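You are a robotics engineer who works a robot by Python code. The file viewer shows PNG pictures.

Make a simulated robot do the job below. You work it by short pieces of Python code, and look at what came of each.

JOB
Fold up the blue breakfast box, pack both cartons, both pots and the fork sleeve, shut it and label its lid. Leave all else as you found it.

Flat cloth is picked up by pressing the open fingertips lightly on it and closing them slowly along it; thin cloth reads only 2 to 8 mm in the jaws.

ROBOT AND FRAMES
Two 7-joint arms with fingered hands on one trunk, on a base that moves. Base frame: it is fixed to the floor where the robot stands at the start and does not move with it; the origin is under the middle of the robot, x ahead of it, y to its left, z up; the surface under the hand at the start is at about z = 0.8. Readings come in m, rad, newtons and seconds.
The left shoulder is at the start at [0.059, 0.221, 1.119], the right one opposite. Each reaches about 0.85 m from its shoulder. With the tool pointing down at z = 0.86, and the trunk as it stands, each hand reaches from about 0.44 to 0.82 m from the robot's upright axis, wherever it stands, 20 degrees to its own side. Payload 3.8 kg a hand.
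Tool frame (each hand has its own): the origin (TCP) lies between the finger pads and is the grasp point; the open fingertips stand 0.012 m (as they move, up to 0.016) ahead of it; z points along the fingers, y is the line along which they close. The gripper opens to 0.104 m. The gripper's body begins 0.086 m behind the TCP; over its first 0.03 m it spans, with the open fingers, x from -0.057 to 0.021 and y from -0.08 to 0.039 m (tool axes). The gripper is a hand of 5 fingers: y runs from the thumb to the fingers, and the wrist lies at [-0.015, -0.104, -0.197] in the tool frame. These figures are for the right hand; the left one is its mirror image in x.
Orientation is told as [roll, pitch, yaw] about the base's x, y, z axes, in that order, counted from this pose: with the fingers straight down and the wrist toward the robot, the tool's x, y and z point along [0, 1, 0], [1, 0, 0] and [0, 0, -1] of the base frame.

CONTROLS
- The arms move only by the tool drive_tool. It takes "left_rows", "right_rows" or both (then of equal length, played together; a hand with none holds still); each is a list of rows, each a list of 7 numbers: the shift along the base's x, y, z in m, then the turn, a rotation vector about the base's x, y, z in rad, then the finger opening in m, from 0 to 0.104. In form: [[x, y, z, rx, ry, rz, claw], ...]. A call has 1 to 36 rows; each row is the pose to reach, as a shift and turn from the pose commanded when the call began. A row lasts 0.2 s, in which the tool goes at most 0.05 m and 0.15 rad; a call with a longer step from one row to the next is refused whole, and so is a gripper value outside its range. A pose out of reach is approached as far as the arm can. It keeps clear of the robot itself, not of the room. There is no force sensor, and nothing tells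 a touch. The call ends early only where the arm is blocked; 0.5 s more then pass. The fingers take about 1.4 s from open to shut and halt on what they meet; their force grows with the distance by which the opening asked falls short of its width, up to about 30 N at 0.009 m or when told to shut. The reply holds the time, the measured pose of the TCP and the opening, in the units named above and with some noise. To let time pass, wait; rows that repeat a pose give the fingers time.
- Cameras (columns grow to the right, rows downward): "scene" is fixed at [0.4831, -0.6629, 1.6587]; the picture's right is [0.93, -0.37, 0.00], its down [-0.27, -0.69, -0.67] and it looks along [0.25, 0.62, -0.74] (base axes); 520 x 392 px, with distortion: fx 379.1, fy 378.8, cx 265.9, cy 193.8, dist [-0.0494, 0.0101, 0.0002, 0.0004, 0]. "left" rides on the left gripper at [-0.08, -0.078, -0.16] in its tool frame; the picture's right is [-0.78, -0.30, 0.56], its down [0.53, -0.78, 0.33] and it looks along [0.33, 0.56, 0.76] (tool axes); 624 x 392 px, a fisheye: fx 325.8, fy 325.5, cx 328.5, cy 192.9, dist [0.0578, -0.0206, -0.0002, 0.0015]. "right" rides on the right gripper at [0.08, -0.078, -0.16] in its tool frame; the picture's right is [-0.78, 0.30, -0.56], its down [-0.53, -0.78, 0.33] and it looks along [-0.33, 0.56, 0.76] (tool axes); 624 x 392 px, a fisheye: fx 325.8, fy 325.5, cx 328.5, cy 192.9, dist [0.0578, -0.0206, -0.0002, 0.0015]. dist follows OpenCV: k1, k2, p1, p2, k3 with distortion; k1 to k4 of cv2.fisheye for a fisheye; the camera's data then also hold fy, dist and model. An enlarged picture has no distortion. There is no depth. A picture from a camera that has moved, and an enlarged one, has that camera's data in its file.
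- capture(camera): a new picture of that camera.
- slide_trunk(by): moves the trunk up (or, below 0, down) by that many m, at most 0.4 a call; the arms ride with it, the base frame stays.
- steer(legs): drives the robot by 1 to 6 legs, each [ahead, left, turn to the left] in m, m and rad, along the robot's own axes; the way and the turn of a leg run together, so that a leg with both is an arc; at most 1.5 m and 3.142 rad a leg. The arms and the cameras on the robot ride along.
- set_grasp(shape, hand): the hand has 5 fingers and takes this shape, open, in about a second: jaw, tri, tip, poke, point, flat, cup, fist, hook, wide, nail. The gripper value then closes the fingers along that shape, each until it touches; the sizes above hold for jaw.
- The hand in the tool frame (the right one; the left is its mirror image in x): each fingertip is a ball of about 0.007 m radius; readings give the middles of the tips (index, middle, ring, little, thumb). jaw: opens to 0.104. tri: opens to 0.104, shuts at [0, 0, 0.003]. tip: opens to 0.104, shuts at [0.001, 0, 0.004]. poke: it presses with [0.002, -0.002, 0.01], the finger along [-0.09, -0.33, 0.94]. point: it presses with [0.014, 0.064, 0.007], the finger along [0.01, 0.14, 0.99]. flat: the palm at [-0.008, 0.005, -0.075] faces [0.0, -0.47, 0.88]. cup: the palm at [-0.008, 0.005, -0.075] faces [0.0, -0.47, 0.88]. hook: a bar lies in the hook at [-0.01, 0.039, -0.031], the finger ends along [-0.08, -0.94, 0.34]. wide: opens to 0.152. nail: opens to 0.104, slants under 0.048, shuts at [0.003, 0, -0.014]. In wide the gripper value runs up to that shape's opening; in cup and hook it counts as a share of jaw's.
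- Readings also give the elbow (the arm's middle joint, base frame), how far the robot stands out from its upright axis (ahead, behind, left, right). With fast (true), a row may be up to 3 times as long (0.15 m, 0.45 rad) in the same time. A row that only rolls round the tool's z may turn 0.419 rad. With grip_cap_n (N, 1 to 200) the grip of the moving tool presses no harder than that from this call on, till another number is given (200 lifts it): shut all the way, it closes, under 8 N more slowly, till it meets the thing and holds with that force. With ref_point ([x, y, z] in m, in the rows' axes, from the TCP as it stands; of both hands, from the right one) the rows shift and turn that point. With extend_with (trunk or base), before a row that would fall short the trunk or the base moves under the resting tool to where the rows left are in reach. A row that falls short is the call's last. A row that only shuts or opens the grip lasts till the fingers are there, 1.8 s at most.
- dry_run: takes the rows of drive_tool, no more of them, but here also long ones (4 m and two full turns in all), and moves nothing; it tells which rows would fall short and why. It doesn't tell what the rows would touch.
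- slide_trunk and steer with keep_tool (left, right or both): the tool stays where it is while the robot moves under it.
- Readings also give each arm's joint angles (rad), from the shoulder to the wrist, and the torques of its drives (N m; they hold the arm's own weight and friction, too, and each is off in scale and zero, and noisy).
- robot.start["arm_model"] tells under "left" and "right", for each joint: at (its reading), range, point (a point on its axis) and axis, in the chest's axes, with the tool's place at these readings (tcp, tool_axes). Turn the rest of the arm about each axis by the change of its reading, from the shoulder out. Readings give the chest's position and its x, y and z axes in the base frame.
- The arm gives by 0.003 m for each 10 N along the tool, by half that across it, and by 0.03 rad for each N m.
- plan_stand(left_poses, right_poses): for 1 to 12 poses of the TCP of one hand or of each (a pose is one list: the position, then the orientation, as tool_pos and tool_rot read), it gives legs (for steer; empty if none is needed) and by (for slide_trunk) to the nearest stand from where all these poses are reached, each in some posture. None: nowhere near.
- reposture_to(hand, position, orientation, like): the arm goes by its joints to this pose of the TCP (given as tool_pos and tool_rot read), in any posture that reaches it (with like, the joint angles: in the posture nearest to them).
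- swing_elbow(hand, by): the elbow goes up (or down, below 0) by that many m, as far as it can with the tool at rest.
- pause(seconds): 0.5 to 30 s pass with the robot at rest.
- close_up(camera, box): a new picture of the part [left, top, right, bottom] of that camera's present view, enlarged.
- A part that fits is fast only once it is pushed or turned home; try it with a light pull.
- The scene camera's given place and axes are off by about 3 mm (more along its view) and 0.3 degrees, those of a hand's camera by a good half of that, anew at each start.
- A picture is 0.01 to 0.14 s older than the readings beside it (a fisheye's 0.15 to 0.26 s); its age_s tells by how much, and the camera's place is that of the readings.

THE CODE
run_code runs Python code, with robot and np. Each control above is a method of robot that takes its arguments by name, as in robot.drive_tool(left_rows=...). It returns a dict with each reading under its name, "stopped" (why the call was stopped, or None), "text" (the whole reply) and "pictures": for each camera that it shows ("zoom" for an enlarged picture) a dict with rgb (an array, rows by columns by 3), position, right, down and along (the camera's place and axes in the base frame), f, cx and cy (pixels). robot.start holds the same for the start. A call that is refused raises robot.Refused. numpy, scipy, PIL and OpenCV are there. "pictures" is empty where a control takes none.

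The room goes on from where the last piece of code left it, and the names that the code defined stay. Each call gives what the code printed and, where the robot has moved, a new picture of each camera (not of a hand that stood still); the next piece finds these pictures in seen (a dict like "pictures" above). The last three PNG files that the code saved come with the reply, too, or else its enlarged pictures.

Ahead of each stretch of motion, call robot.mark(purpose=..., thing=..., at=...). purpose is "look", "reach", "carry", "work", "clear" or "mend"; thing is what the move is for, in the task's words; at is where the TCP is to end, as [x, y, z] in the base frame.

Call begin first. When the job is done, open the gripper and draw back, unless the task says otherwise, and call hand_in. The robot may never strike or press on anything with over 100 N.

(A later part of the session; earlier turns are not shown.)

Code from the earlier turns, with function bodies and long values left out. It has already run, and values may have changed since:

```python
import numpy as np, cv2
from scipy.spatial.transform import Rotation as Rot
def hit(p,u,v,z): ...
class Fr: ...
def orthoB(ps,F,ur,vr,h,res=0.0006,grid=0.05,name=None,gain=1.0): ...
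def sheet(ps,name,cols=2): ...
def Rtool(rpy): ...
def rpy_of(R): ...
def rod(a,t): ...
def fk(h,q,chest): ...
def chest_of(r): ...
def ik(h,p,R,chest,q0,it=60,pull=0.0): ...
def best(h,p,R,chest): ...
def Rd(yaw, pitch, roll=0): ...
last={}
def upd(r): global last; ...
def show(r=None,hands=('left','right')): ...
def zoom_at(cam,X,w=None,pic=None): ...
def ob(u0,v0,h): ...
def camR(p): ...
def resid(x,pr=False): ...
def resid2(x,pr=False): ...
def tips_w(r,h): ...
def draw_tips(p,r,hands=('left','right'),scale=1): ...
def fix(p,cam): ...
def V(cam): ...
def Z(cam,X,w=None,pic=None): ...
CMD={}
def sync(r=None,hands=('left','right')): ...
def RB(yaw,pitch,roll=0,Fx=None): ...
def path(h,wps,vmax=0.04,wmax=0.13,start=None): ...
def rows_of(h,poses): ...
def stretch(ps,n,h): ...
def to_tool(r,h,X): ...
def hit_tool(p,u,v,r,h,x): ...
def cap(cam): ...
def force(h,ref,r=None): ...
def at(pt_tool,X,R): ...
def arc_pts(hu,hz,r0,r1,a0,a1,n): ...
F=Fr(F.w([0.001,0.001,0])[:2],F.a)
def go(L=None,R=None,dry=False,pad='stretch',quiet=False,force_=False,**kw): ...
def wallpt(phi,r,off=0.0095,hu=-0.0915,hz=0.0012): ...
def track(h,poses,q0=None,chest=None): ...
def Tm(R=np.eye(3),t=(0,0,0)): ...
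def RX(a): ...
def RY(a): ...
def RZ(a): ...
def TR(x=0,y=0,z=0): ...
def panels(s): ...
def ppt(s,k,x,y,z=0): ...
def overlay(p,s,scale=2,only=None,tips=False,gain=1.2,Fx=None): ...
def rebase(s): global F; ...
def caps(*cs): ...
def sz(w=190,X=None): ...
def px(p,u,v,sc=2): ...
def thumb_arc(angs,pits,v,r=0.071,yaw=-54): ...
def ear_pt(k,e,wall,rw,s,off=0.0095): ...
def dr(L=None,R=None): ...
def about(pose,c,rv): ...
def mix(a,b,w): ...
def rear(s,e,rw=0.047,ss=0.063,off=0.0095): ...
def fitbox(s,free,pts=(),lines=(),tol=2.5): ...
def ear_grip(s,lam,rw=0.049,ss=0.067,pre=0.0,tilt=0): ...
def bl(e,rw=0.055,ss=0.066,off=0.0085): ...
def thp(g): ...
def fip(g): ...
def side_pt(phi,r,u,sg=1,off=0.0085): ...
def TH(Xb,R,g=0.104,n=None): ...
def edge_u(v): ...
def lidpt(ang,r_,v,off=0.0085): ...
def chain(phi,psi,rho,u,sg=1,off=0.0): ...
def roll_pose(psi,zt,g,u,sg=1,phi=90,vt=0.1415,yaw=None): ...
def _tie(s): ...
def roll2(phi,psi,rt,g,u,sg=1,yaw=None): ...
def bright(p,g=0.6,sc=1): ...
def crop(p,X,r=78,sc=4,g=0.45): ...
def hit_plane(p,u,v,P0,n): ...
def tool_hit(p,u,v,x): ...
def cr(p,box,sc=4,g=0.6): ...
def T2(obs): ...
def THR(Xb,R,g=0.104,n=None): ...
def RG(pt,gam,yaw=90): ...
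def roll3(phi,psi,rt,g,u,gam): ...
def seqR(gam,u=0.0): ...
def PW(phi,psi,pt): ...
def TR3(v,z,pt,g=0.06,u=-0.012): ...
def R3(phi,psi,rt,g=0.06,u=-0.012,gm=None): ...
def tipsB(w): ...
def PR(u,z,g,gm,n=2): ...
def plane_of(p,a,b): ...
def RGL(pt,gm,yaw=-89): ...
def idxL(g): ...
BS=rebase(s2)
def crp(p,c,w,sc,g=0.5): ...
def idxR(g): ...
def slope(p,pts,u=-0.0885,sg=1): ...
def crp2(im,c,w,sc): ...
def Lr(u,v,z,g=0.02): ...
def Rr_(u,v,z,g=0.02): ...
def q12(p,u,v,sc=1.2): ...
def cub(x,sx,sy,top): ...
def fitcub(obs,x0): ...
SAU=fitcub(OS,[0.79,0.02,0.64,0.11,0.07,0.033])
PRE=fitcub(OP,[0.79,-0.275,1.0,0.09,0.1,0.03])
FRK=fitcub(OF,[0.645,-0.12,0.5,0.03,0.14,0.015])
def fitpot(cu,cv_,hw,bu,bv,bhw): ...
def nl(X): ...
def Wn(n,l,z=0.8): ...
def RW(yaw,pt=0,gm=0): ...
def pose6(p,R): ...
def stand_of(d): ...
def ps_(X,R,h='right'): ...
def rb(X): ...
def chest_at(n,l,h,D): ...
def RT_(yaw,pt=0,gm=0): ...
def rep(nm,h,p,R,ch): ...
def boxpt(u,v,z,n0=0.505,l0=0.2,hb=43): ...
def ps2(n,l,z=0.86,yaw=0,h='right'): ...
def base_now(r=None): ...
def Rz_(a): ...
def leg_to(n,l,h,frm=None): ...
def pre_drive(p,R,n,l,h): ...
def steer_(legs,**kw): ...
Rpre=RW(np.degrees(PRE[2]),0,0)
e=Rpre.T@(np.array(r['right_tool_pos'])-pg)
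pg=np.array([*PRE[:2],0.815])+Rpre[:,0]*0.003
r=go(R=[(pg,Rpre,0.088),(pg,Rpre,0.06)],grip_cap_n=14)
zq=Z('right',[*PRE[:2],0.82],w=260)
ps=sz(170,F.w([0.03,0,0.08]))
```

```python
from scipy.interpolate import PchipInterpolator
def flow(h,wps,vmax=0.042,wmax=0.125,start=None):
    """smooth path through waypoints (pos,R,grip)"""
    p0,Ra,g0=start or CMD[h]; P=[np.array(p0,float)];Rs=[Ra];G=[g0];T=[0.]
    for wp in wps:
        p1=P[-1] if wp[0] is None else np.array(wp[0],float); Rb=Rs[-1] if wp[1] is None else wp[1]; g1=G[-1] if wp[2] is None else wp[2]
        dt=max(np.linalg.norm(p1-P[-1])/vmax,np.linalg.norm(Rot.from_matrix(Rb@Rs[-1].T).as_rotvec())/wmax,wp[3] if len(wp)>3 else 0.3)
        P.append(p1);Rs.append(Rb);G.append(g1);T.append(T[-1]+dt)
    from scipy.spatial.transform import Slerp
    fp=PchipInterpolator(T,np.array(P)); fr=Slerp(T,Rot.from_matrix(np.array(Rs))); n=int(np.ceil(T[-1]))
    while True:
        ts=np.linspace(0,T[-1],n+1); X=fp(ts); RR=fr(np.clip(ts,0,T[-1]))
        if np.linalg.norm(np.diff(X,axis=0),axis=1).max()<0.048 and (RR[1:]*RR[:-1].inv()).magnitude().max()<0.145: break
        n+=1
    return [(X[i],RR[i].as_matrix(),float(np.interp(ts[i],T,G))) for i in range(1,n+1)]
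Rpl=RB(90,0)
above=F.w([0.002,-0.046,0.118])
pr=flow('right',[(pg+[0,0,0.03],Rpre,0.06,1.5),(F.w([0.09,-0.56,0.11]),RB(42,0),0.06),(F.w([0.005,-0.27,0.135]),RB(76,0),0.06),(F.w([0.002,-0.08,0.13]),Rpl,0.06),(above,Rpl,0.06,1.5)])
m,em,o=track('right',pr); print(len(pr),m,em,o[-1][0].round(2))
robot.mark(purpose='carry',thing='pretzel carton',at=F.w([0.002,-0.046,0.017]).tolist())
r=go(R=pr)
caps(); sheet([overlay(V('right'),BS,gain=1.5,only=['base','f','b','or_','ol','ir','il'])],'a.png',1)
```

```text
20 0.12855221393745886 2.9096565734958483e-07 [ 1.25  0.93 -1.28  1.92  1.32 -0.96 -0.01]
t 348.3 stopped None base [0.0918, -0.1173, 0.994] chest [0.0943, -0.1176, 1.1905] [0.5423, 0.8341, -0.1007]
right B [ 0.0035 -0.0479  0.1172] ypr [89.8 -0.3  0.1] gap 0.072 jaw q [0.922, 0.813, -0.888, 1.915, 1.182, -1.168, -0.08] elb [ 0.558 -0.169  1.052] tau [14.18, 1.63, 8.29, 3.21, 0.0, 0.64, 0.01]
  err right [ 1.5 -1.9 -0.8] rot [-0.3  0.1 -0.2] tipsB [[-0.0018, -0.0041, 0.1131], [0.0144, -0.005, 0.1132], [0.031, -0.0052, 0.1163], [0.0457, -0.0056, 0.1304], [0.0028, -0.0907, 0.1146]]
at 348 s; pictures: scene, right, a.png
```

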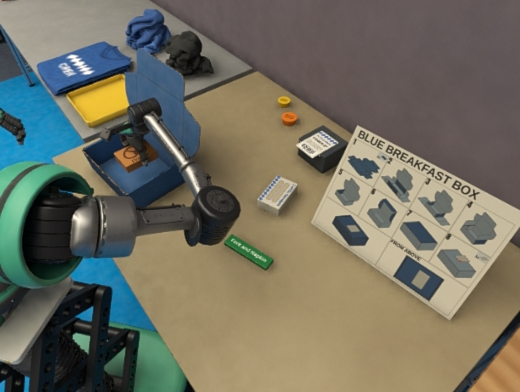

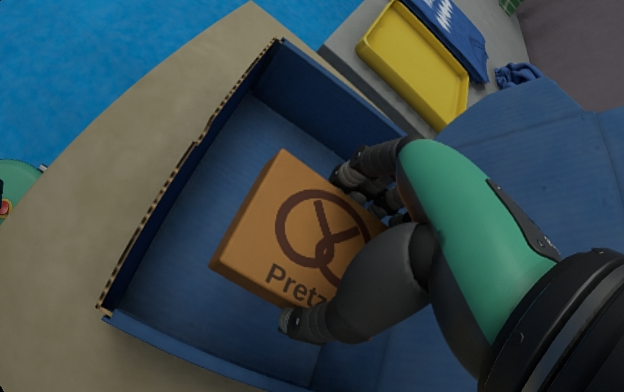

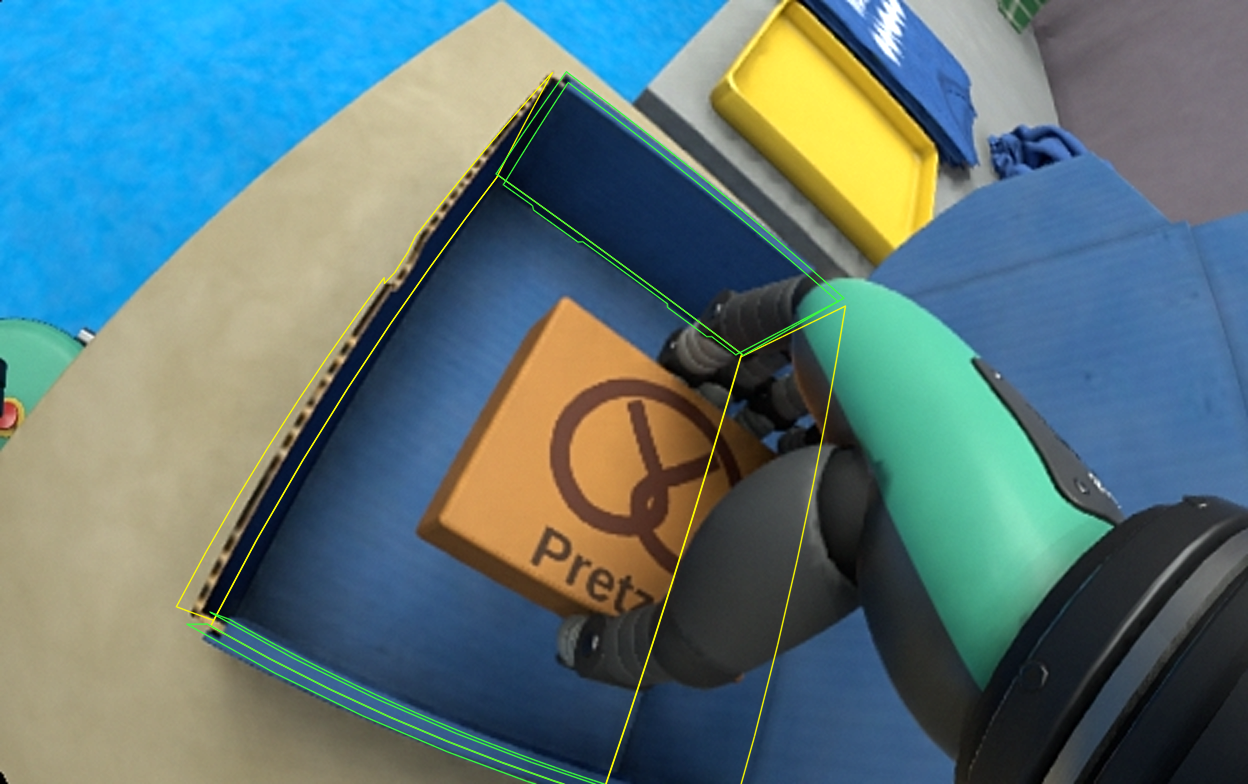

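```python
pp_=F.w([0.002,-0.045,0.017])
r=go(R=flow('right',[(pp_+[0,0,0.03],Rpl,0.06,2.2),(pp_,Rpl,0.06,2)])+[(pp_,Rpl,0.06),(pp_,Rpl,0.09)])
Rsa=RW(np.degrees(SAU[2])+90,0,8); sg=np.array([*SAU[:2],0.816])+Rsa[:,0]*[1,1,0]*0.004
pr=flow('right',[(pp_+[0,0,0.05],Rpl,0.092,1.6),(F.w([0.002,-0.055,0.12]),Rpl,0.094,1.6),(F.w([0.015,-0.26,0.13]),RG(0,3,95),0.095),(F.w([0.15,-0.36,0.105]),RG(0,6,102),0.095),(sg+[0,0,0.06],Rsa,0.095,2.5)])
m,em,o=track('right',pr); print(len(pr),m,em,o[-1][0].round(2),nl(o[-1][2][5]))
robot.mark(purpose='reach',thing='white sausage carton',at=sg.tolist())
r=go(R=pr)
caps(); zq=Z('right',[*SAU[:2],0.82],w=260); sheet([bright(zq,0.8),sz(120,F.w([0,0,0.04]))],'a.png')
```

```text
t 350.6 stopped None base [0.0918, -0.1173, 0.994] chest [0.0942, -0.1174, 1.1905] [0.5424, 0.8341, -0.1008]
right B [ 0.0018 -0.0464  0.0157] ypr [89.8 -0.3  0.1] gap 0.0901 jaw q [0.773, 0.775, -0.96, 1.789, 1.075, -0.972, -0.173] elb [ 0.541 -0.18   1.018] tau [13.93, 1.39, 7.66, 4.03, 0.1, 0.58, -0.01]
  err right [-0.2 -1.4 -1.3] rot [-0.3  0.1 -0.2] tipsB [[-0.0042, 0.0044, 0.0113], [0.0125, 0.0054, 0.0115], [0.0296, 0.0055, 0.0154], [0.0438, 0.0034, 0.0298], [0.0012, -0.0997, 0.013]]
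17 0.26370905538762335 1.6224457684569197e-07 [ 0.9   1.2  -0.8   1.01  1.99 -1.34 -1.68] [ 0.78976671 -0.31126889]
t 354.6 stopped None base [0.0918, -0.1173, 0.994] chest [0.0938, -0.1179, 1.1902] [0.5423, 0.8341, -0.1004]
right B [ 0.2476 -0.3832  0.0755] ypr [ 1.052e+02 -1.000e-01 -7.600e+00] gap 0.0955 jaw q [0.874, 1.197, -0.756, 1.011, 1.97, -1.354, -1.662] elb [ 0.58  -0.261  1.113] tau [11.86, 6.92, 6.95, 1.35, 0.47, 0.1, 0.01]
  err right [-2.  -1.1 -0.5] rot [-0.2  0.4 -0.4] tipsB [[0.2288, -0.3321, 0.0708], [0.2443, -0.3279, 0.0723], [0.2603, -0.3232, 0.0794], [0.2718, -0.3232, 0.0978], [0.2625, -0.4361, 0.0729]]
at 355 s; pictures: scene, right, a.png
```

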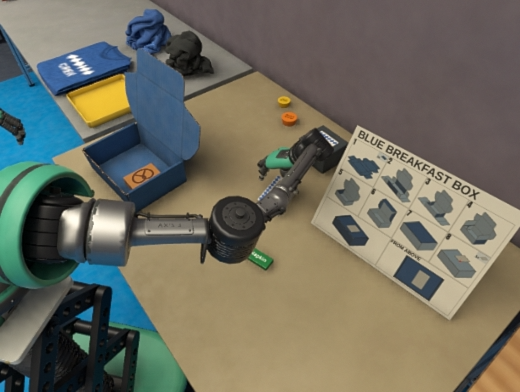

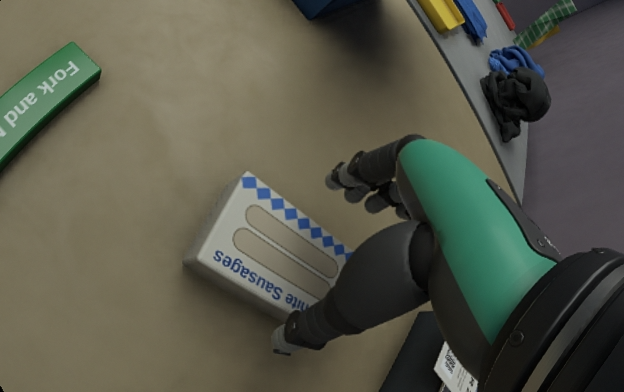

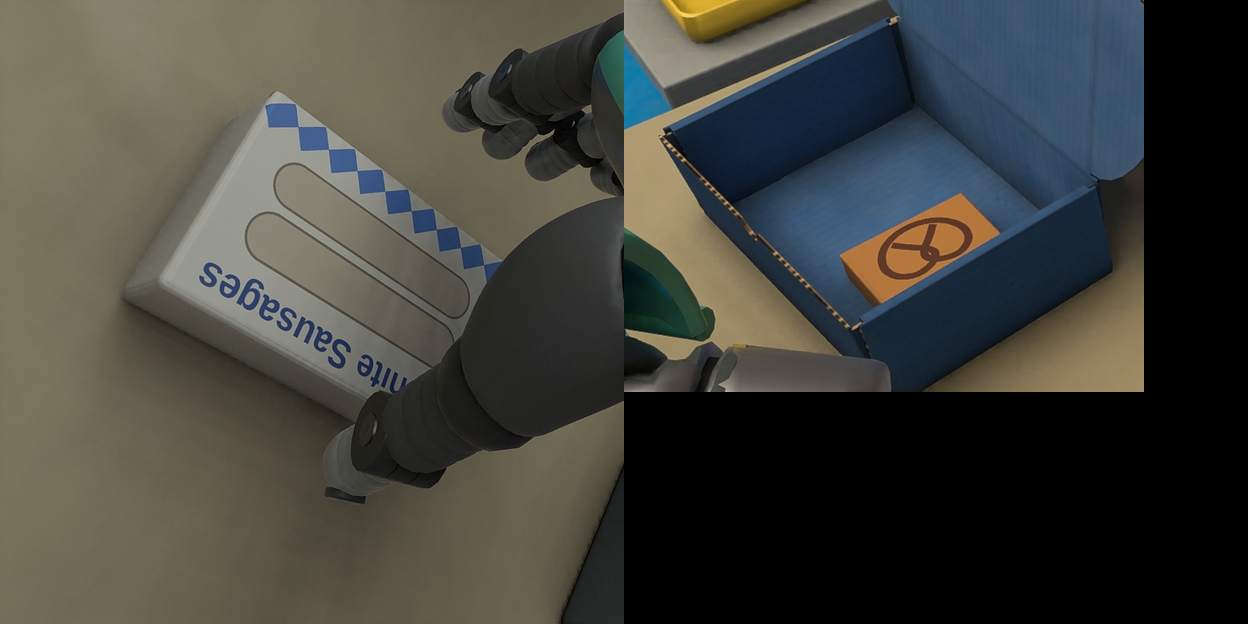

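```python
pz=sz(120,F.w([0,0,0.04])); print([F.b(hit(pz,u-624,v,0.8275)).round(4) for u,v in ((840,255),(960,194))])
print([hit(zq,*uv,0.8324).round(4) for uv in ((161,280),(275,91))],[cub(SAU,a,b,1).round(4) for a,b in ((-1,-1),(-1,1))])
sg=np.array([*SAU[:2],0.818])+Rsa[:,0]*[1,1,0]*0.002+Rsa[:,1]*0.001
r=go(R=flow('right',[(sg+[0,0,0.02],Rsa,0.094,1.3),(sg,Rsa,0.092,1.6)])+[(sg,Rsa,0.092),(sg,Rsa,0.055)],grip_cap_n=16)
assert 0.062<r['right_finger_gap']<0.075
Rpl=RG(0,8,90); above=F.w([0.014,0.051,0.118])
pr=flow('right',[(sg+[0,0,0.03],Rsa,0.055,1.5),(F.w([0.15,-0.36,0.11]),RG(0,8,101),0.055),(F.w([0.005,-0.25,0.135]),RG(0,8,94),0.055),(F.w([0.008,0.01,0.13]),Rpl,0.055),(above,Rpl,0.055,1.5)])
robot.mark(purpose='carry',thing='white sausage carton',at=F.w([0.014,0.051,0.02]).tolist())
r=go(R=pr)
caps(); sheet([overlay(V('right'),BS,gain=1.5,only=['base','f','b','or_','ol','ir','il'])],'a.png',1)
```

```text
[array([-0.0506, -0.0105,  0.0275]), array([ 0.0467, -0.0144,  0.0275])]
[array([ 0.7672, -0.0372,  0.8324]), array([0.7256, 0.0187, 0.8324])] [array([ 0.7712, -0.043 ,  0.8324]), array([0.7279, 0.0136, 0.8324])]
t 357.0 stopped None base [0.0918, -0.1173, 0.994] chest [0.0953, -0.1166, 1.1869] [0.5422, 0.8339, -0.1033]
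right B [ 0.2523 -0.3809  0.0163] ypr [105.2  -0.3  -7.7] gap 0.0728 jaw q [0.874, 1.112, -0.833, 0.88, 1.99, -1.288, -1.768] elb [ 0.577 -0.242  1.09 ] tau [13.02, 5.99, 6.14, 1.42, 0.61, -0.06, -0.04]
  err right [ 1.  -0.4 -1.7] rot [-0.4  0.2 -0.4] tipsB [[0.2356, -0.3401, 0.0108], [0.2509, -0.336, 0.0132], [0.2676, -0.3324, 0.0199], [0.2794, -0.327, 0.0346], [0.262, -0.4185, 0.0126]]
t 361.3 stopped None base [0.0918, -0.1173, 0.994] chest [0.0948, -0.1173, 1.1889] [0.5423, 0.834, -0.1019]
right B [0.0141 0.0527 0.1182] ypr [89.7 -0.3 -7.8] gap 0.0722 jaw q [0.984, 0.44, -0.881, 1.649, 0.878, -1.257, -0.115] elb [ 0.508 -0.077  1.027] tau [17.69, -0.36, 7.96, 4.62, -0.04, 0.7, -0.07]
  err right [0.1 1.7 0.2] rot [-0.3  0.2 -0.3] tipsB [[0.009, 0.0965, 0.1127], [0.0248, 0.0963, 0.1151], [0.0409, 0.0948, 0.1213], [0.0555, 0.0959, 0.1372], [0.0132, 0.0142, 0.1137]]
at 361 s; pictures: scene, right, a.png
```

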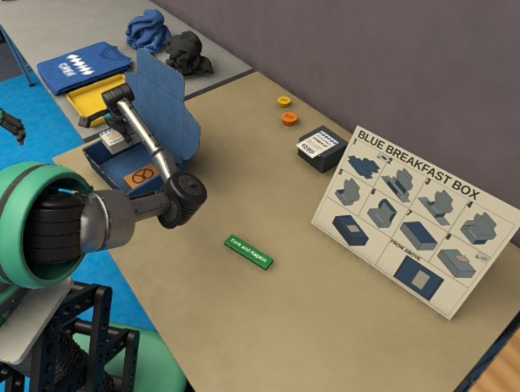

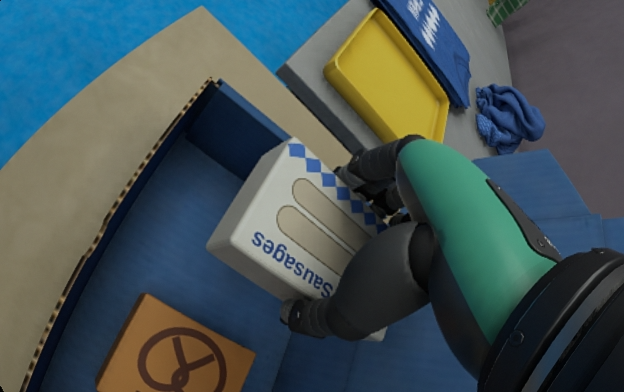

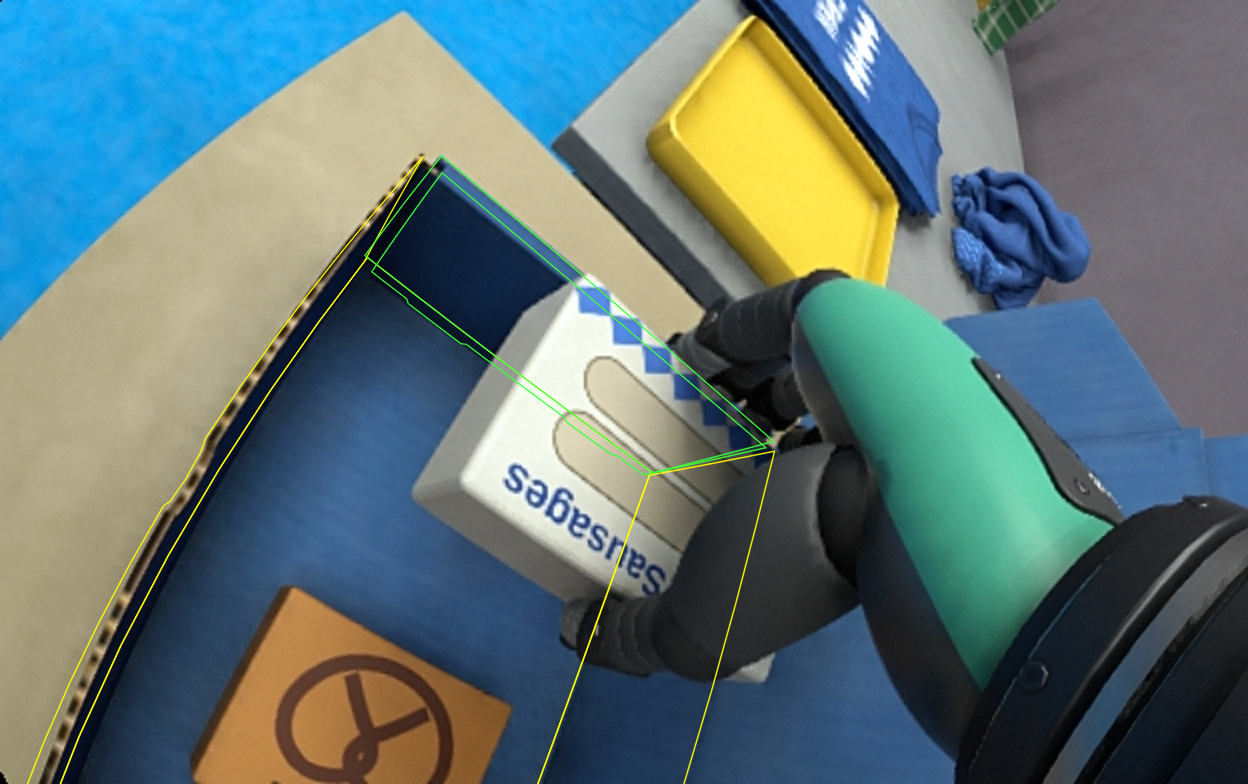

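```python
pr_=V('right'); print([F.b(hit(*px(pr_,u,v),0.8+0.1182+0.016)).round(4) for u,v in ((461,480),(588,275))],[F.b(hit(*px(pr_,u,v),0.8275)).round(4) for u,v in ((292,587),(512,707))])
pp_=F.w([0.017,0.047,0.0185])
r=go(R=flow('right',[(pp_+[0,0,0.03],Rpl,0.055,2.2),(pp_,Rpl,0.055,2)])+[(pp_,Rpl,0.055),(pp_,Rpl,0.084)])
Rfk=RW(np.degrees(FRK[2]),0,0); fg=np.array([*FRK[:2],0.8125])+Rfk[:,0]*0.003
pr=flow('right',[(pp_+[0,0,0.05],Rpl,0.085,1.6),(F.w([0.012,0.03,0.12]),Rpl,0.085,1.6),(F.w([0.0,-0.2,0.13]),RG(0,4,58),0.07),(F.w([0.05,-0.42,0.09]),RG(0,0,18),0.06),(fg+[0,0,0.045],Rfk,0.058,2)])
m,em,o=track('right',pr); print(len(pr),m,em,o[-1][0].round(2),nl(o[-1][2][5]))
robot.mark(purpose='reach',thing='fork sleeve',at=fg.tolist())
r=go(R=pr)
caps(); zq=Z('right',[*FRK[:2],0.81],w=300); sheet([bright(zq,0.8),sz(120,F.w([0,0,0.04]))],'a.png')
```

```text
[array([-0.0449,  0.0234,  0.1342]), array([-0.0401,  0.0932,  0.1342])] [array([-0.0489, -0.0068,  0.0275]), array([ 0.0497, -0.0105,  0.0275])]
t 363.9 stopped None base [0.0918, -0.1173, 0.994] chest [0.0946, -0.117, 1.1889] [0.5423, 0.834, -0.102]
right B [0.0182 0.0471 0.0189] ypr [89.7 -0.3 -7.8] gap 0.0825 jaw q [0.843, 0.442, -0.932, 1.539, 0.806, -1.049, -0.192] elb [ 0.495 -0.096  0.996] tau [16.01, -0.27, 6.56, 4.35, 0.01, 0.59, -0.01]
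  err right [1.2 0.1 0.4] rot [-0.3  0.2 -0.3] tipsB [[0.0127, 0.0966, 0.013], [0.0297, 0.0953, 0.0168], [0.0446, 0.0951, 0.0231], [0.0577, 0.0924, 0.0378], [0.0178, 0.0021, 0.0159]]
17 0.020000000000000018 0.011483478702657132 [ 0.77  2.12 -1.44  2.35  0.41 -0.51  1.58] [ 0.48682551 -0.34855462]
dry 17 rows: right hand would fall short: row 11, 12, 13 (row 11: joint 4 at its end (1 is at the shoulder); short by 0.022 m and 0.07 rad; another posture of the arm reaches the last pose; with extend_with the robot looks for a place from which the rows are in reach)
right fingertips at the last pose, as now bent (base frame): [[0.685, -0.095, 0.852], [0.693, -0.11, 0.853], [0.701, -0.124, 0.857], [0.708, -0.138, 0.871], [0.608, -0.15, 0.855]]
Traceback (most recent call last):
  File "code190", line 8, in <module>
    r=go(R=pr)
  File "code34", line 12, in go
    if not ok and not force_: raise RuntimeError('not in reach; nothing moved')
                              ^^^^^^^^^^^^^^^^^^^^^^^^^^^^^^^^^^^^^^^^^^^^^^^^^
RuntimeError: not in reach; nothing moved
at 364 s; pictures: scene, right
```

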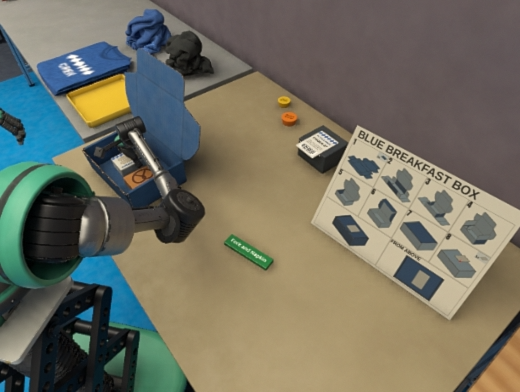

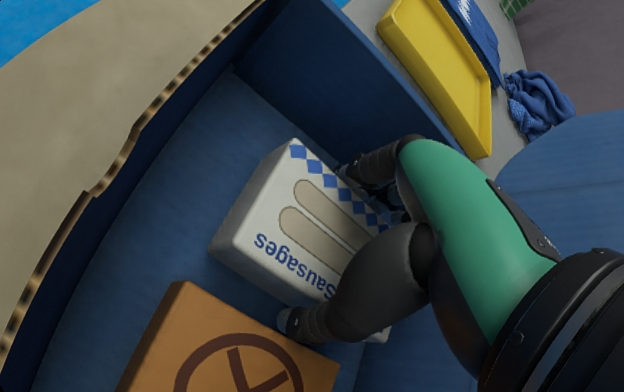

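```python
pr=flow('right',[(pp_+[0,0,0.05],Rpl,0.085,1.6),(F.w([0.012,0.03,0.118]),Rpl,0.085,1.6),(F.w([0.015,-0.21,0.118]),RG(0,4,84),0.07),(F.w([0.06,-0.36,0.08]),RG(0,0,50),0.06),(fg+[0,0,0.04],Rfk,0.058,2)])
m,em,o=track('right',pr); print(len(pr),m,em,o[-1][0].round(2),nl(o[-1][2][5]))
r=go(R=pr)
caps(); zq=Z('right',[*FRK[:2],0.81],w=300); sheet([bright(zq,0.8),sz(120,F.w([0,0,0.04]))],'a.png')
```

```text
21 0.17037571939850604 3.065910911851388e-07 [ 1.02  2.1  -1.63  2.34  0.49 -0.56  1.39] [ 0.48682532 -0.34855461]
t 368.5 stopped None base [0.0918, -0.1173, 0.994] chest [0.0936, -0.1191, 1.1923] [0.5424, 0.8343, -0.0987]
right B [ 0.0601 -0.4619  0.0522] ypr [10.7 -0.1  0.3] gap 0.058 jaw q [1.026, 2.091, -1.635, 2.334, 0.489, -0.562, 1.4] elb [ 0.477 -0.434  1.256] tau [1.34, 4.69, 6.25, 1.01, -0.27, 0.04, -0.05]
  err right [-0.2 -0.8 -0.3] rot [ 0.3  0.2 -0.3] tipsB [[0.0942, -0.4489, 0.0482], [0.097, -0.4655, 0.0483], [0.1013, -0.4812, 0.0515], [0.1055, -0.4974, 0.0645], [0.024, -0.4693, 0.0493]]
at 369 s; pictures: scene, right, a.png
```

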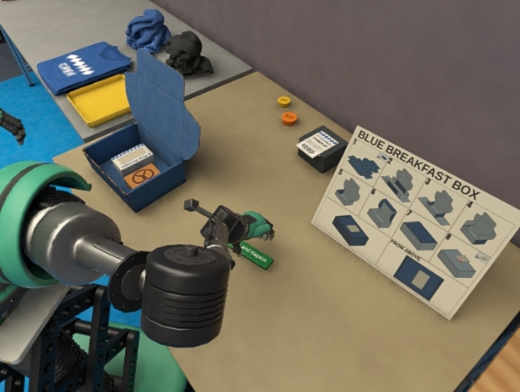

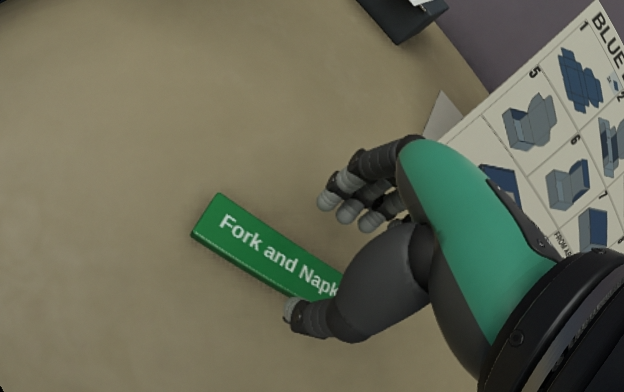

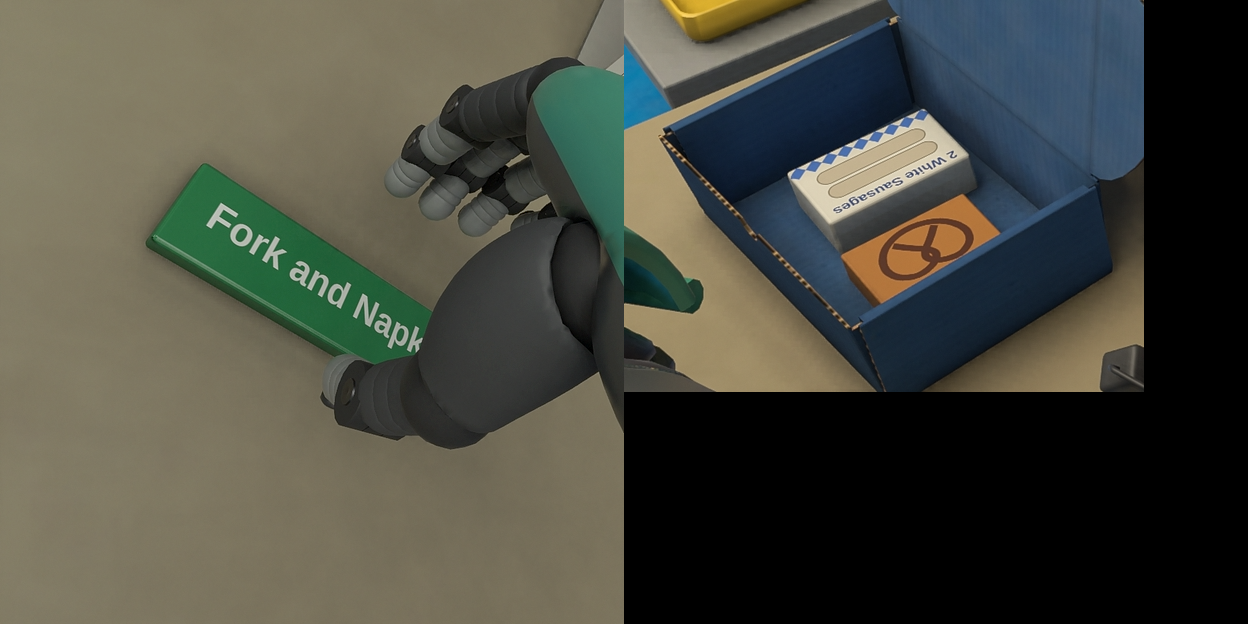

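```python
pz=sz(120,F.w([0,0,0.04])); Q=np.array([F.b(hit(pz,u-624,v,0.8349)) for u,v in ((787,172),(923,107),(971,155),(832,226))]); print(Q.round(4),Q.mean(0))
print([hit(zq,*uv,0.8114).round(4) for uv in ((151,238),(205,162))],[cub(FRK,a,b,1).round(4) for a,b in ((-1,1),(1,1))])
fg=np.array([*FRK[:2],0.8110])+Rfk[:,0]*0.003
r=go(R=flow('right',[(fg+[0,0,0.012],Rfk,0.054,1.2),(fg,Rfk,0.052,1.6)])+[(fg,Rfk,0.052),(fg,Rfk,0.018)],grip_cap_n=10)
assert 0.026<r['right_finger_gap']<0.038
Rpl=RB(88,0); above=F.w([0.012,0.05,0.112])
pr=flow('right',[(fg+[0,0,0.025],Rfk,0.018,1.5),(F.w([0.06,-0.37,0.085]),RB(48,0),0.018),(F.w([0.012,-0.23,0.122]),RB(82,0),0.018),(F.w([0.01,0.01,0.122]),Rpl,0.018),(above,Rpl,0.018,1.5)])
robot.mark(purpose='carry',thing='fork sleeve',at=F.w([0.012,0.05,0.046]).tolist())
r=go(R=pr)
caps(); sheet([overlay(V('right'),BS,gain=1.5,only=['base','f','b','or_','ol','ir','il'])],'a.png',1)
```

```text
[[-0.038   0.0868  0.0349]
 [ 0.0757  0.0826  0.0349]
 [ 0.0729  0.0091  0.0349]
 [-0.0422  0.012   0.0349]] [0.01710729 0.04763598 0.0349    ]
[array([ 0.5967, -0.0801,  0.8114]), array([ 0.626 , -0.0633,  0.8114])] [array([ 0.5955, -0.0787,  0.8114]), array([ 0.6238, -0.0604,  0.8114])]
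t 370.8 stopped None base [0.0918, -0.1173, 0.994] chest [0.094, -0.1181, 1.1894] [0.5423, 0.834, -0.1015]
right B [ 0.06   -0.4615  0.0119] ypr [10.7 -0.3  0.1] gap 0.0304 jaw q [1.098, 1.997, -1.784, 2.264, 0.326, -0.571, 1.506] elb [ 0.487 -0.426  1.231] tau [0.17, 3.22, 4.08, 0.79, -0.07, -0.1, -0.06]
  err right [-0.4 -0.4  0.9] rot [-0.   0.3 -0.4] tipsB [[0.0802, -0.451, 0.0082], [0.0834, -0.4688, 0.008], [0.0859, -0.4837, 0.0114], [0.0864, -0.5, 0.0241], [0.0374, -0.4649, 0.0091]]
t 375.6 stopped None base [0.0918, -0.1173, 0.994] chest [0.0938, -0.1178, 1.1885] [0.5423, 0.834, -0.1024]
right B [0.0136 0.0476 0.1099] ypr [87.4 -0.5  0.1] gap 0.0289 jaw q [1.018, 0.475, -0.909, 1.588, 1.031, -1.216, -0.082] elb [ 0.524 -0.08   1.035] tau [17.12, -0.26, 7.71, 3.7, -0.01, 0.61, -0.01]
  err right [ 1.6 -2.4 -2.1] rot [-0.5  0.1 -0.6] tipsB [[0.0085, 0.0692, 0.1056], [0.0254, 0.0679, 0.1057], [0.0411, 0.0678, 0.1094], [0.0577, 0.0623, 0.122], [0.0126, 0.0237, 0.1066]]
at 376 s; pictures: scene, right, a.png
```

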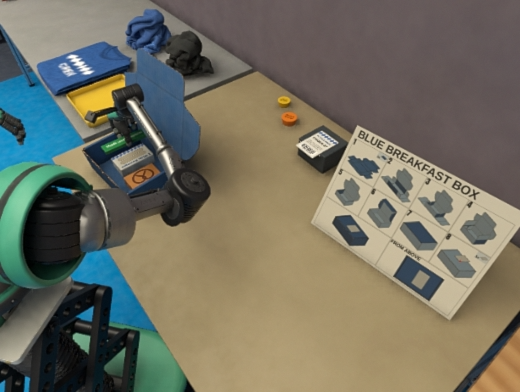

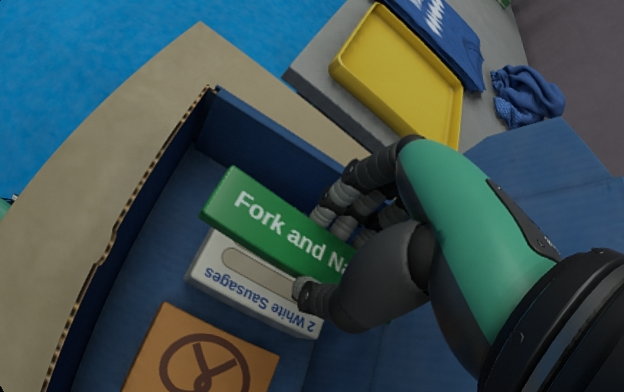

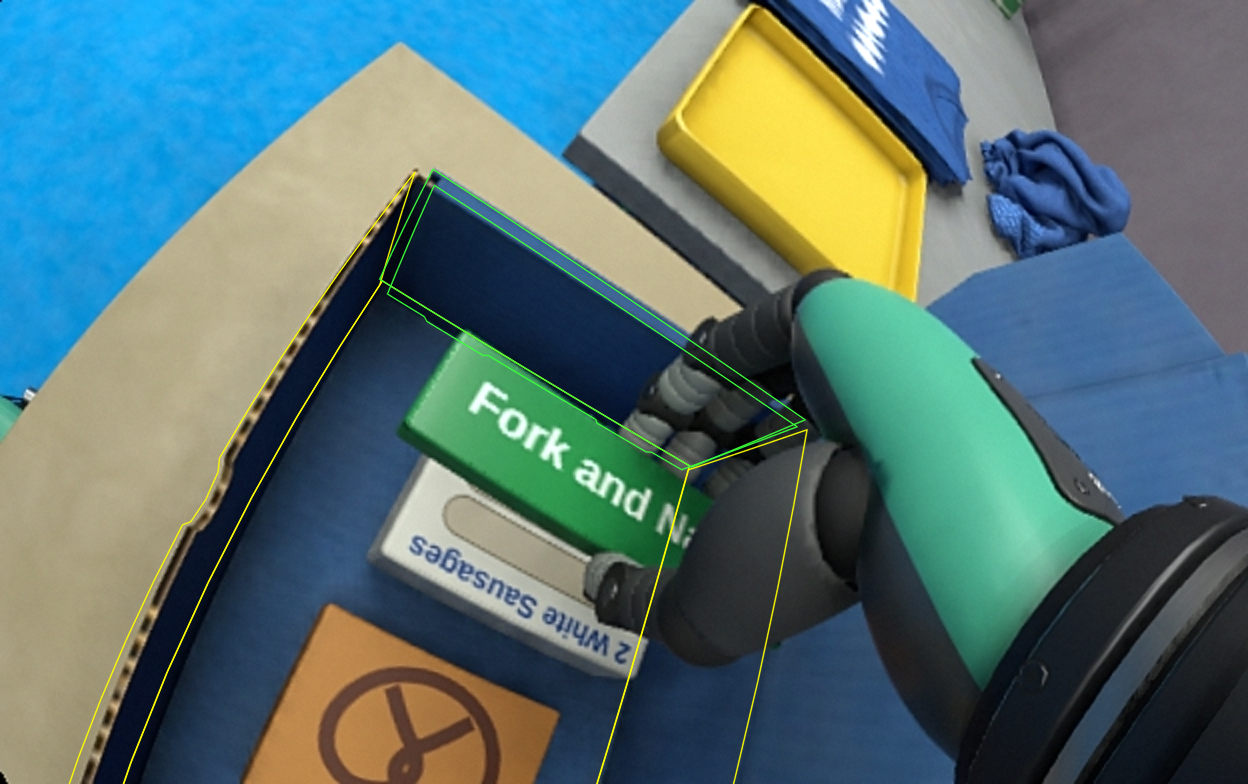

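```python
pr_=V('right'); print([F.b(hit(*px(pr_,u,v),0.8+0.1099)).round(4) for u,v in ((404,423),(462,331))])
pp_=F.w([0.011,0.05,0.0475])
r=go(R=flow('right',[(pp_+[0,0,0.02],Rpl,0.018,1.6),(pp_,Rpl,0.018,2)])+[(pp_,Rpl,0.018),(pp_,Rpl,0.048)])
Rw_=RB(92,0); pw=F.w([0.012,-0.131,0.048])
pr=flow('right',[(pp_+[0,0,0.035],Rpl,0.048,1.3),(F.w([0.011,0.02,0.115]),Rpl,0.046,1.3),(F.w([0.012,-0.10,0.118]),Rw_,0.04),(F.w([0.012,-0.130,0.098]),Rw_,0.038,1.3),(pw,Rw_,0.034,2)])
robot.mark(purpose='reach',thing='right wall of the blue breakfast box',at=pw.tolist())
r=go(R=pr)
caps(); sheet([bright(V('right'),0.7),sz(120,F.w([0,0,0.04]))],'a.png')
drag=flow('right',[(Wn(0.52,-0.12,0.848),RT_(95),0.0,4.5),(Wn(0.52,-0.28,0.848),RT_(90),0.0,4),(Wn(0.49,-0.48,0.848),RT_(78),0.0,5),(Wn(0.445,-0.60,0.848),RT_(72),0.0,3.5),(Wn(0.432,-0.625,0.848),RT_(71),0.0,1.5)],start=(pw,Rw_,0.0))
m,em,o=track('right',drag); print(len(drag),m,em,o[-1][0].round(2)); go(R=drag,dry=True)
```

```text
[array([-0.0579,  0.0367,  0.1099]), array([-0.0559,  0.0693,  0.1099])]
t 378.2 stopped None base [0.0918, -0.1174, 0.994] chest [0.0936, -0.1178, 1.1883] [0.5423, 0.834, -0.1016]
right B [0.0122 0.0489 0.0503] ypr [87.4  0.2  0.1] gap 0.0509 jaw q [0.927, 0.461, -0.941, 1.527, 0.981, -1.091, -0.133] elb [ 0.51  -0.089  1.012] tau [13.82, 0.0, 4.93, 2.74, -0.08, 0.26, -0.09]
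  err right [ 1.2 -1.1  2.8] rot [ 0.2  0.  -0.6] tipsB [[0.008, 0.0822, 0.0466], [0.0246, 0.081, 0.0464], [0.0406, 0.0791, 0.0503], [0.0568, 0.0812, 0.0628], [0.0109, 0.0169, 0.0476]]
t 380.5 stopped None base [0.0918, -0.1173, 0.994] chest [0.0945, -0.1176, 1.1885] [0.5423, 0.8339, -0.1024]
right B [ 0.0133 -0.1336  0.0482] ypr [91.4 -0.6  0.2] gap 0.0349 jaw q [0.6, 1.045, -0.745, 1.991, 1.267, -0.988, -0.307] elb [ 0.557 -0.256  1.051] tau [11.71, 3.23, 7.4, 2.97, 0.14, 0.43, -0.01]
  err right [ 1.3 -2.6  0.2] rot [-0.6  0.2 -0.6] tipsB [[0.0065, -0.1092, 0.0444], [0.0235, -0.1097, 0.0443], [0.0398, -0.1076, 0.0474], [0.0562, -0.1058, 0.0598], [0.0135, -0.1582, 0.0447]]
19 0.020496794339473823 6.019019114437786e-07 [ 1.47  2.54 -2.06  1.46  2.53 -1.21 -2.06]
dry 19 rows: every row is in reach
at 380 s; pictures: scene, right, a.png
```

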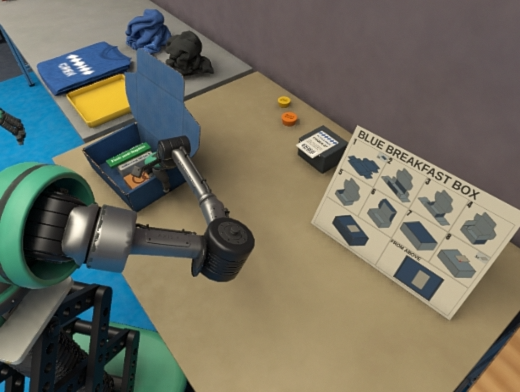

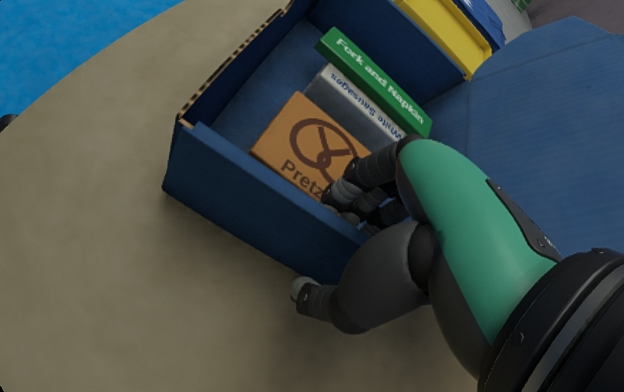

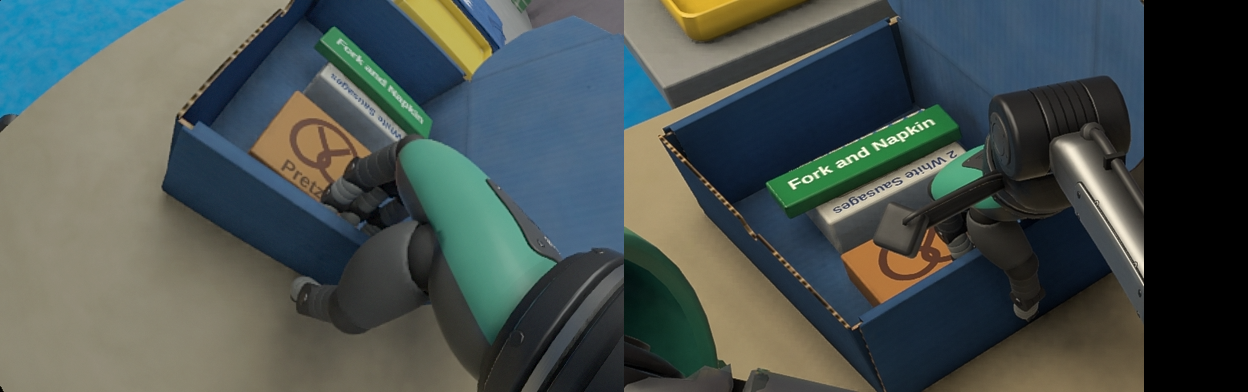

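```python
pw=F.w([0.012,-0.129,0.067]); zt=0.867
robot.mark(purpose='carry',thing='blue breakfast box',at=Wn(0.432,-0.625,zt).tolist())
r=go(R=[(pw,Rw_,0.024),(pw,Rw_,0.0)],grip_cap_n=11)
drag=flow('right',[(Wn(0.513,0.0,zt),RT_(97),0.0,1.3),(Wn(0.52,-0.12,zt),RT_(95),0.0,4),(Wn(0.52,-0.28,zt),RT_(90),0.0,4.5),(Wn(0.515,-0.33,zt),RT_(87),0.0,2)])
r=go(R=drag)
caps(); sheet([bright(V('right'),0.7)],'a.png',1)
```

```text
t 382.3 stopped None base [0.0918, -0.1174, 0.994] chest [0.0945, -0.1177, 1.1885] [0.5424, 0.8339, -0.1023]
right B [ 0.013  -0.1311  0.0668] ypr [91.5 -0.7  0.2] gap 0.0086 jaw q [0.628, 1.051, -0.73, 2.014, 1.283, -1.028, -0.286] elb [ 0.56  -0.255  1.057] tau [11.59, 3.45, 8.4, 3.37, 0.14, 0.74, -0.02]
  err right [ 1.  -2.1 -0.2] rot [-0.7  0.2 -0.5] tipsB [[0.0065, -0.1204, 0.0625], [0.0236, -0.119, 0.0636], [0.0405, -0.1193, 0.0664], [0.0563, -0.1196, 0.0791], [0.012, -0.1417, 0.064]]
t 385.3 stopped None base [0.0918, -0.1174, 0.994] chest [0.0943, -0.1181, 1.189] [0.5422, 0.8341, -0.1016]
right B [-0.0107 -0.4793  0.0667] ypr [81.4 -0.3  0.1] gap 0.0077 jaw q [0.976, 2.217, -1.606, 2.142, 2.538, -0.634, -1.614] elb [ 0.451 -0.44   1.284] tau [0.06, 5.52, 5.92, -0.29, 0.32, 0.04, 0.01]
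  err right [-1.1  0.7 -0.3] rot [-0.3  0.1 -0.4] tipsB [[-0.0153, -0.4676, 0.0625], [0.0018, -0.4698, 0.0633], [0.0177, -0.4736, 0.068], [0.0322, -0.4772, 0.0792], [-0.0133, -0.4882, 0.0638]]
at 385 s; pictures: scene, right, a.png
```

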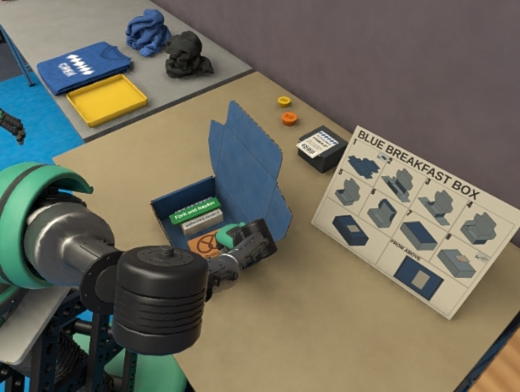

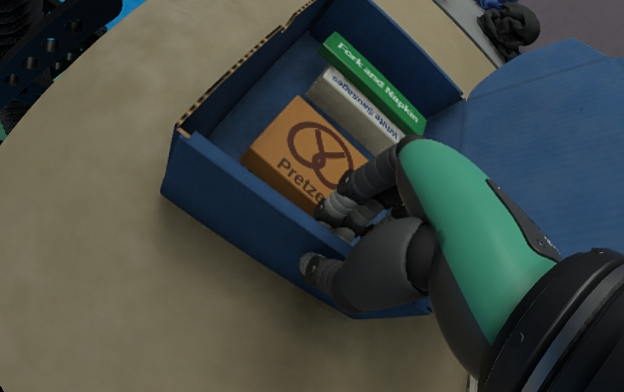

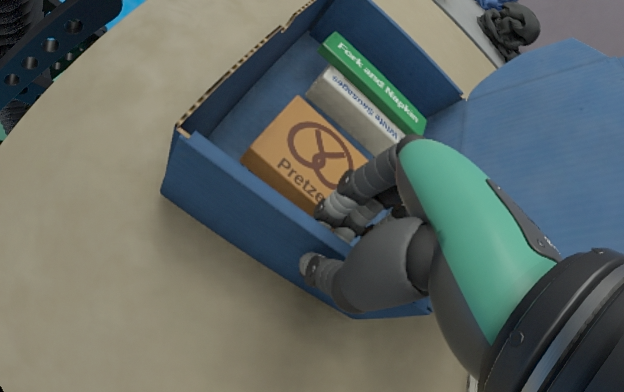

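```python
pe_=Wn(0.432,-0.622,zt); Re=RT_(71)
drag=flow('right',[(Wn(0.51,-0.36,zt),RT_(85.5),0.0,1.5),(Wn(0.485,-0.49,zt),RT_(78),0.0,4),(Wn(0.443,-0.60,zt),RT_(72),0.0,3.8),(pe_,Re,0.0,1.6)])
r=go(R=drag+[(pe_,Re,0.0),(pe_,Re,0.034)],grip_cap_n=11)
caps(); ps=Z('scene',Wn(0.49,-0.5,0.88),w=190); sheet([bright(ps,0.8,2)],'a.png',1); sheet([bright(V('right'),0.7,2)],'b.png',1)
```

```text
t 389.0 stopped None base [0.0918, -0.1173, 0.994] chest [0.094, -0.1181, 1.1887] [0.5423, 0.834, -0.1014]
right B [-0.1197 -0.7645  0.0678] ypr [65.3 -0.5  0.1] gap 0.0329 jaw q [1.326, 2.532, -2.046, 1.513, 2.653, -1.175, -2.094] elb [ 0.342 -0.49   1.248] tau [-9.41, 2.41, 6.18, -1.91, 0.45, -0.32, -0.01]
  err right [-1.1 -1.2  0.8] rot [-0.4  0.2 -0.5] tipsB [[-0.1152, -0.7397, 0.0632], [-0.0999, -0.7468, 0.0641], [-0.0842, -0.7542, 0.0664], [-0.07, -0.7585, 0.0799], [-0.1293, -0.7862, 0.0649]]
at 389 s; pictures: scene, right, a.png, b.png
```

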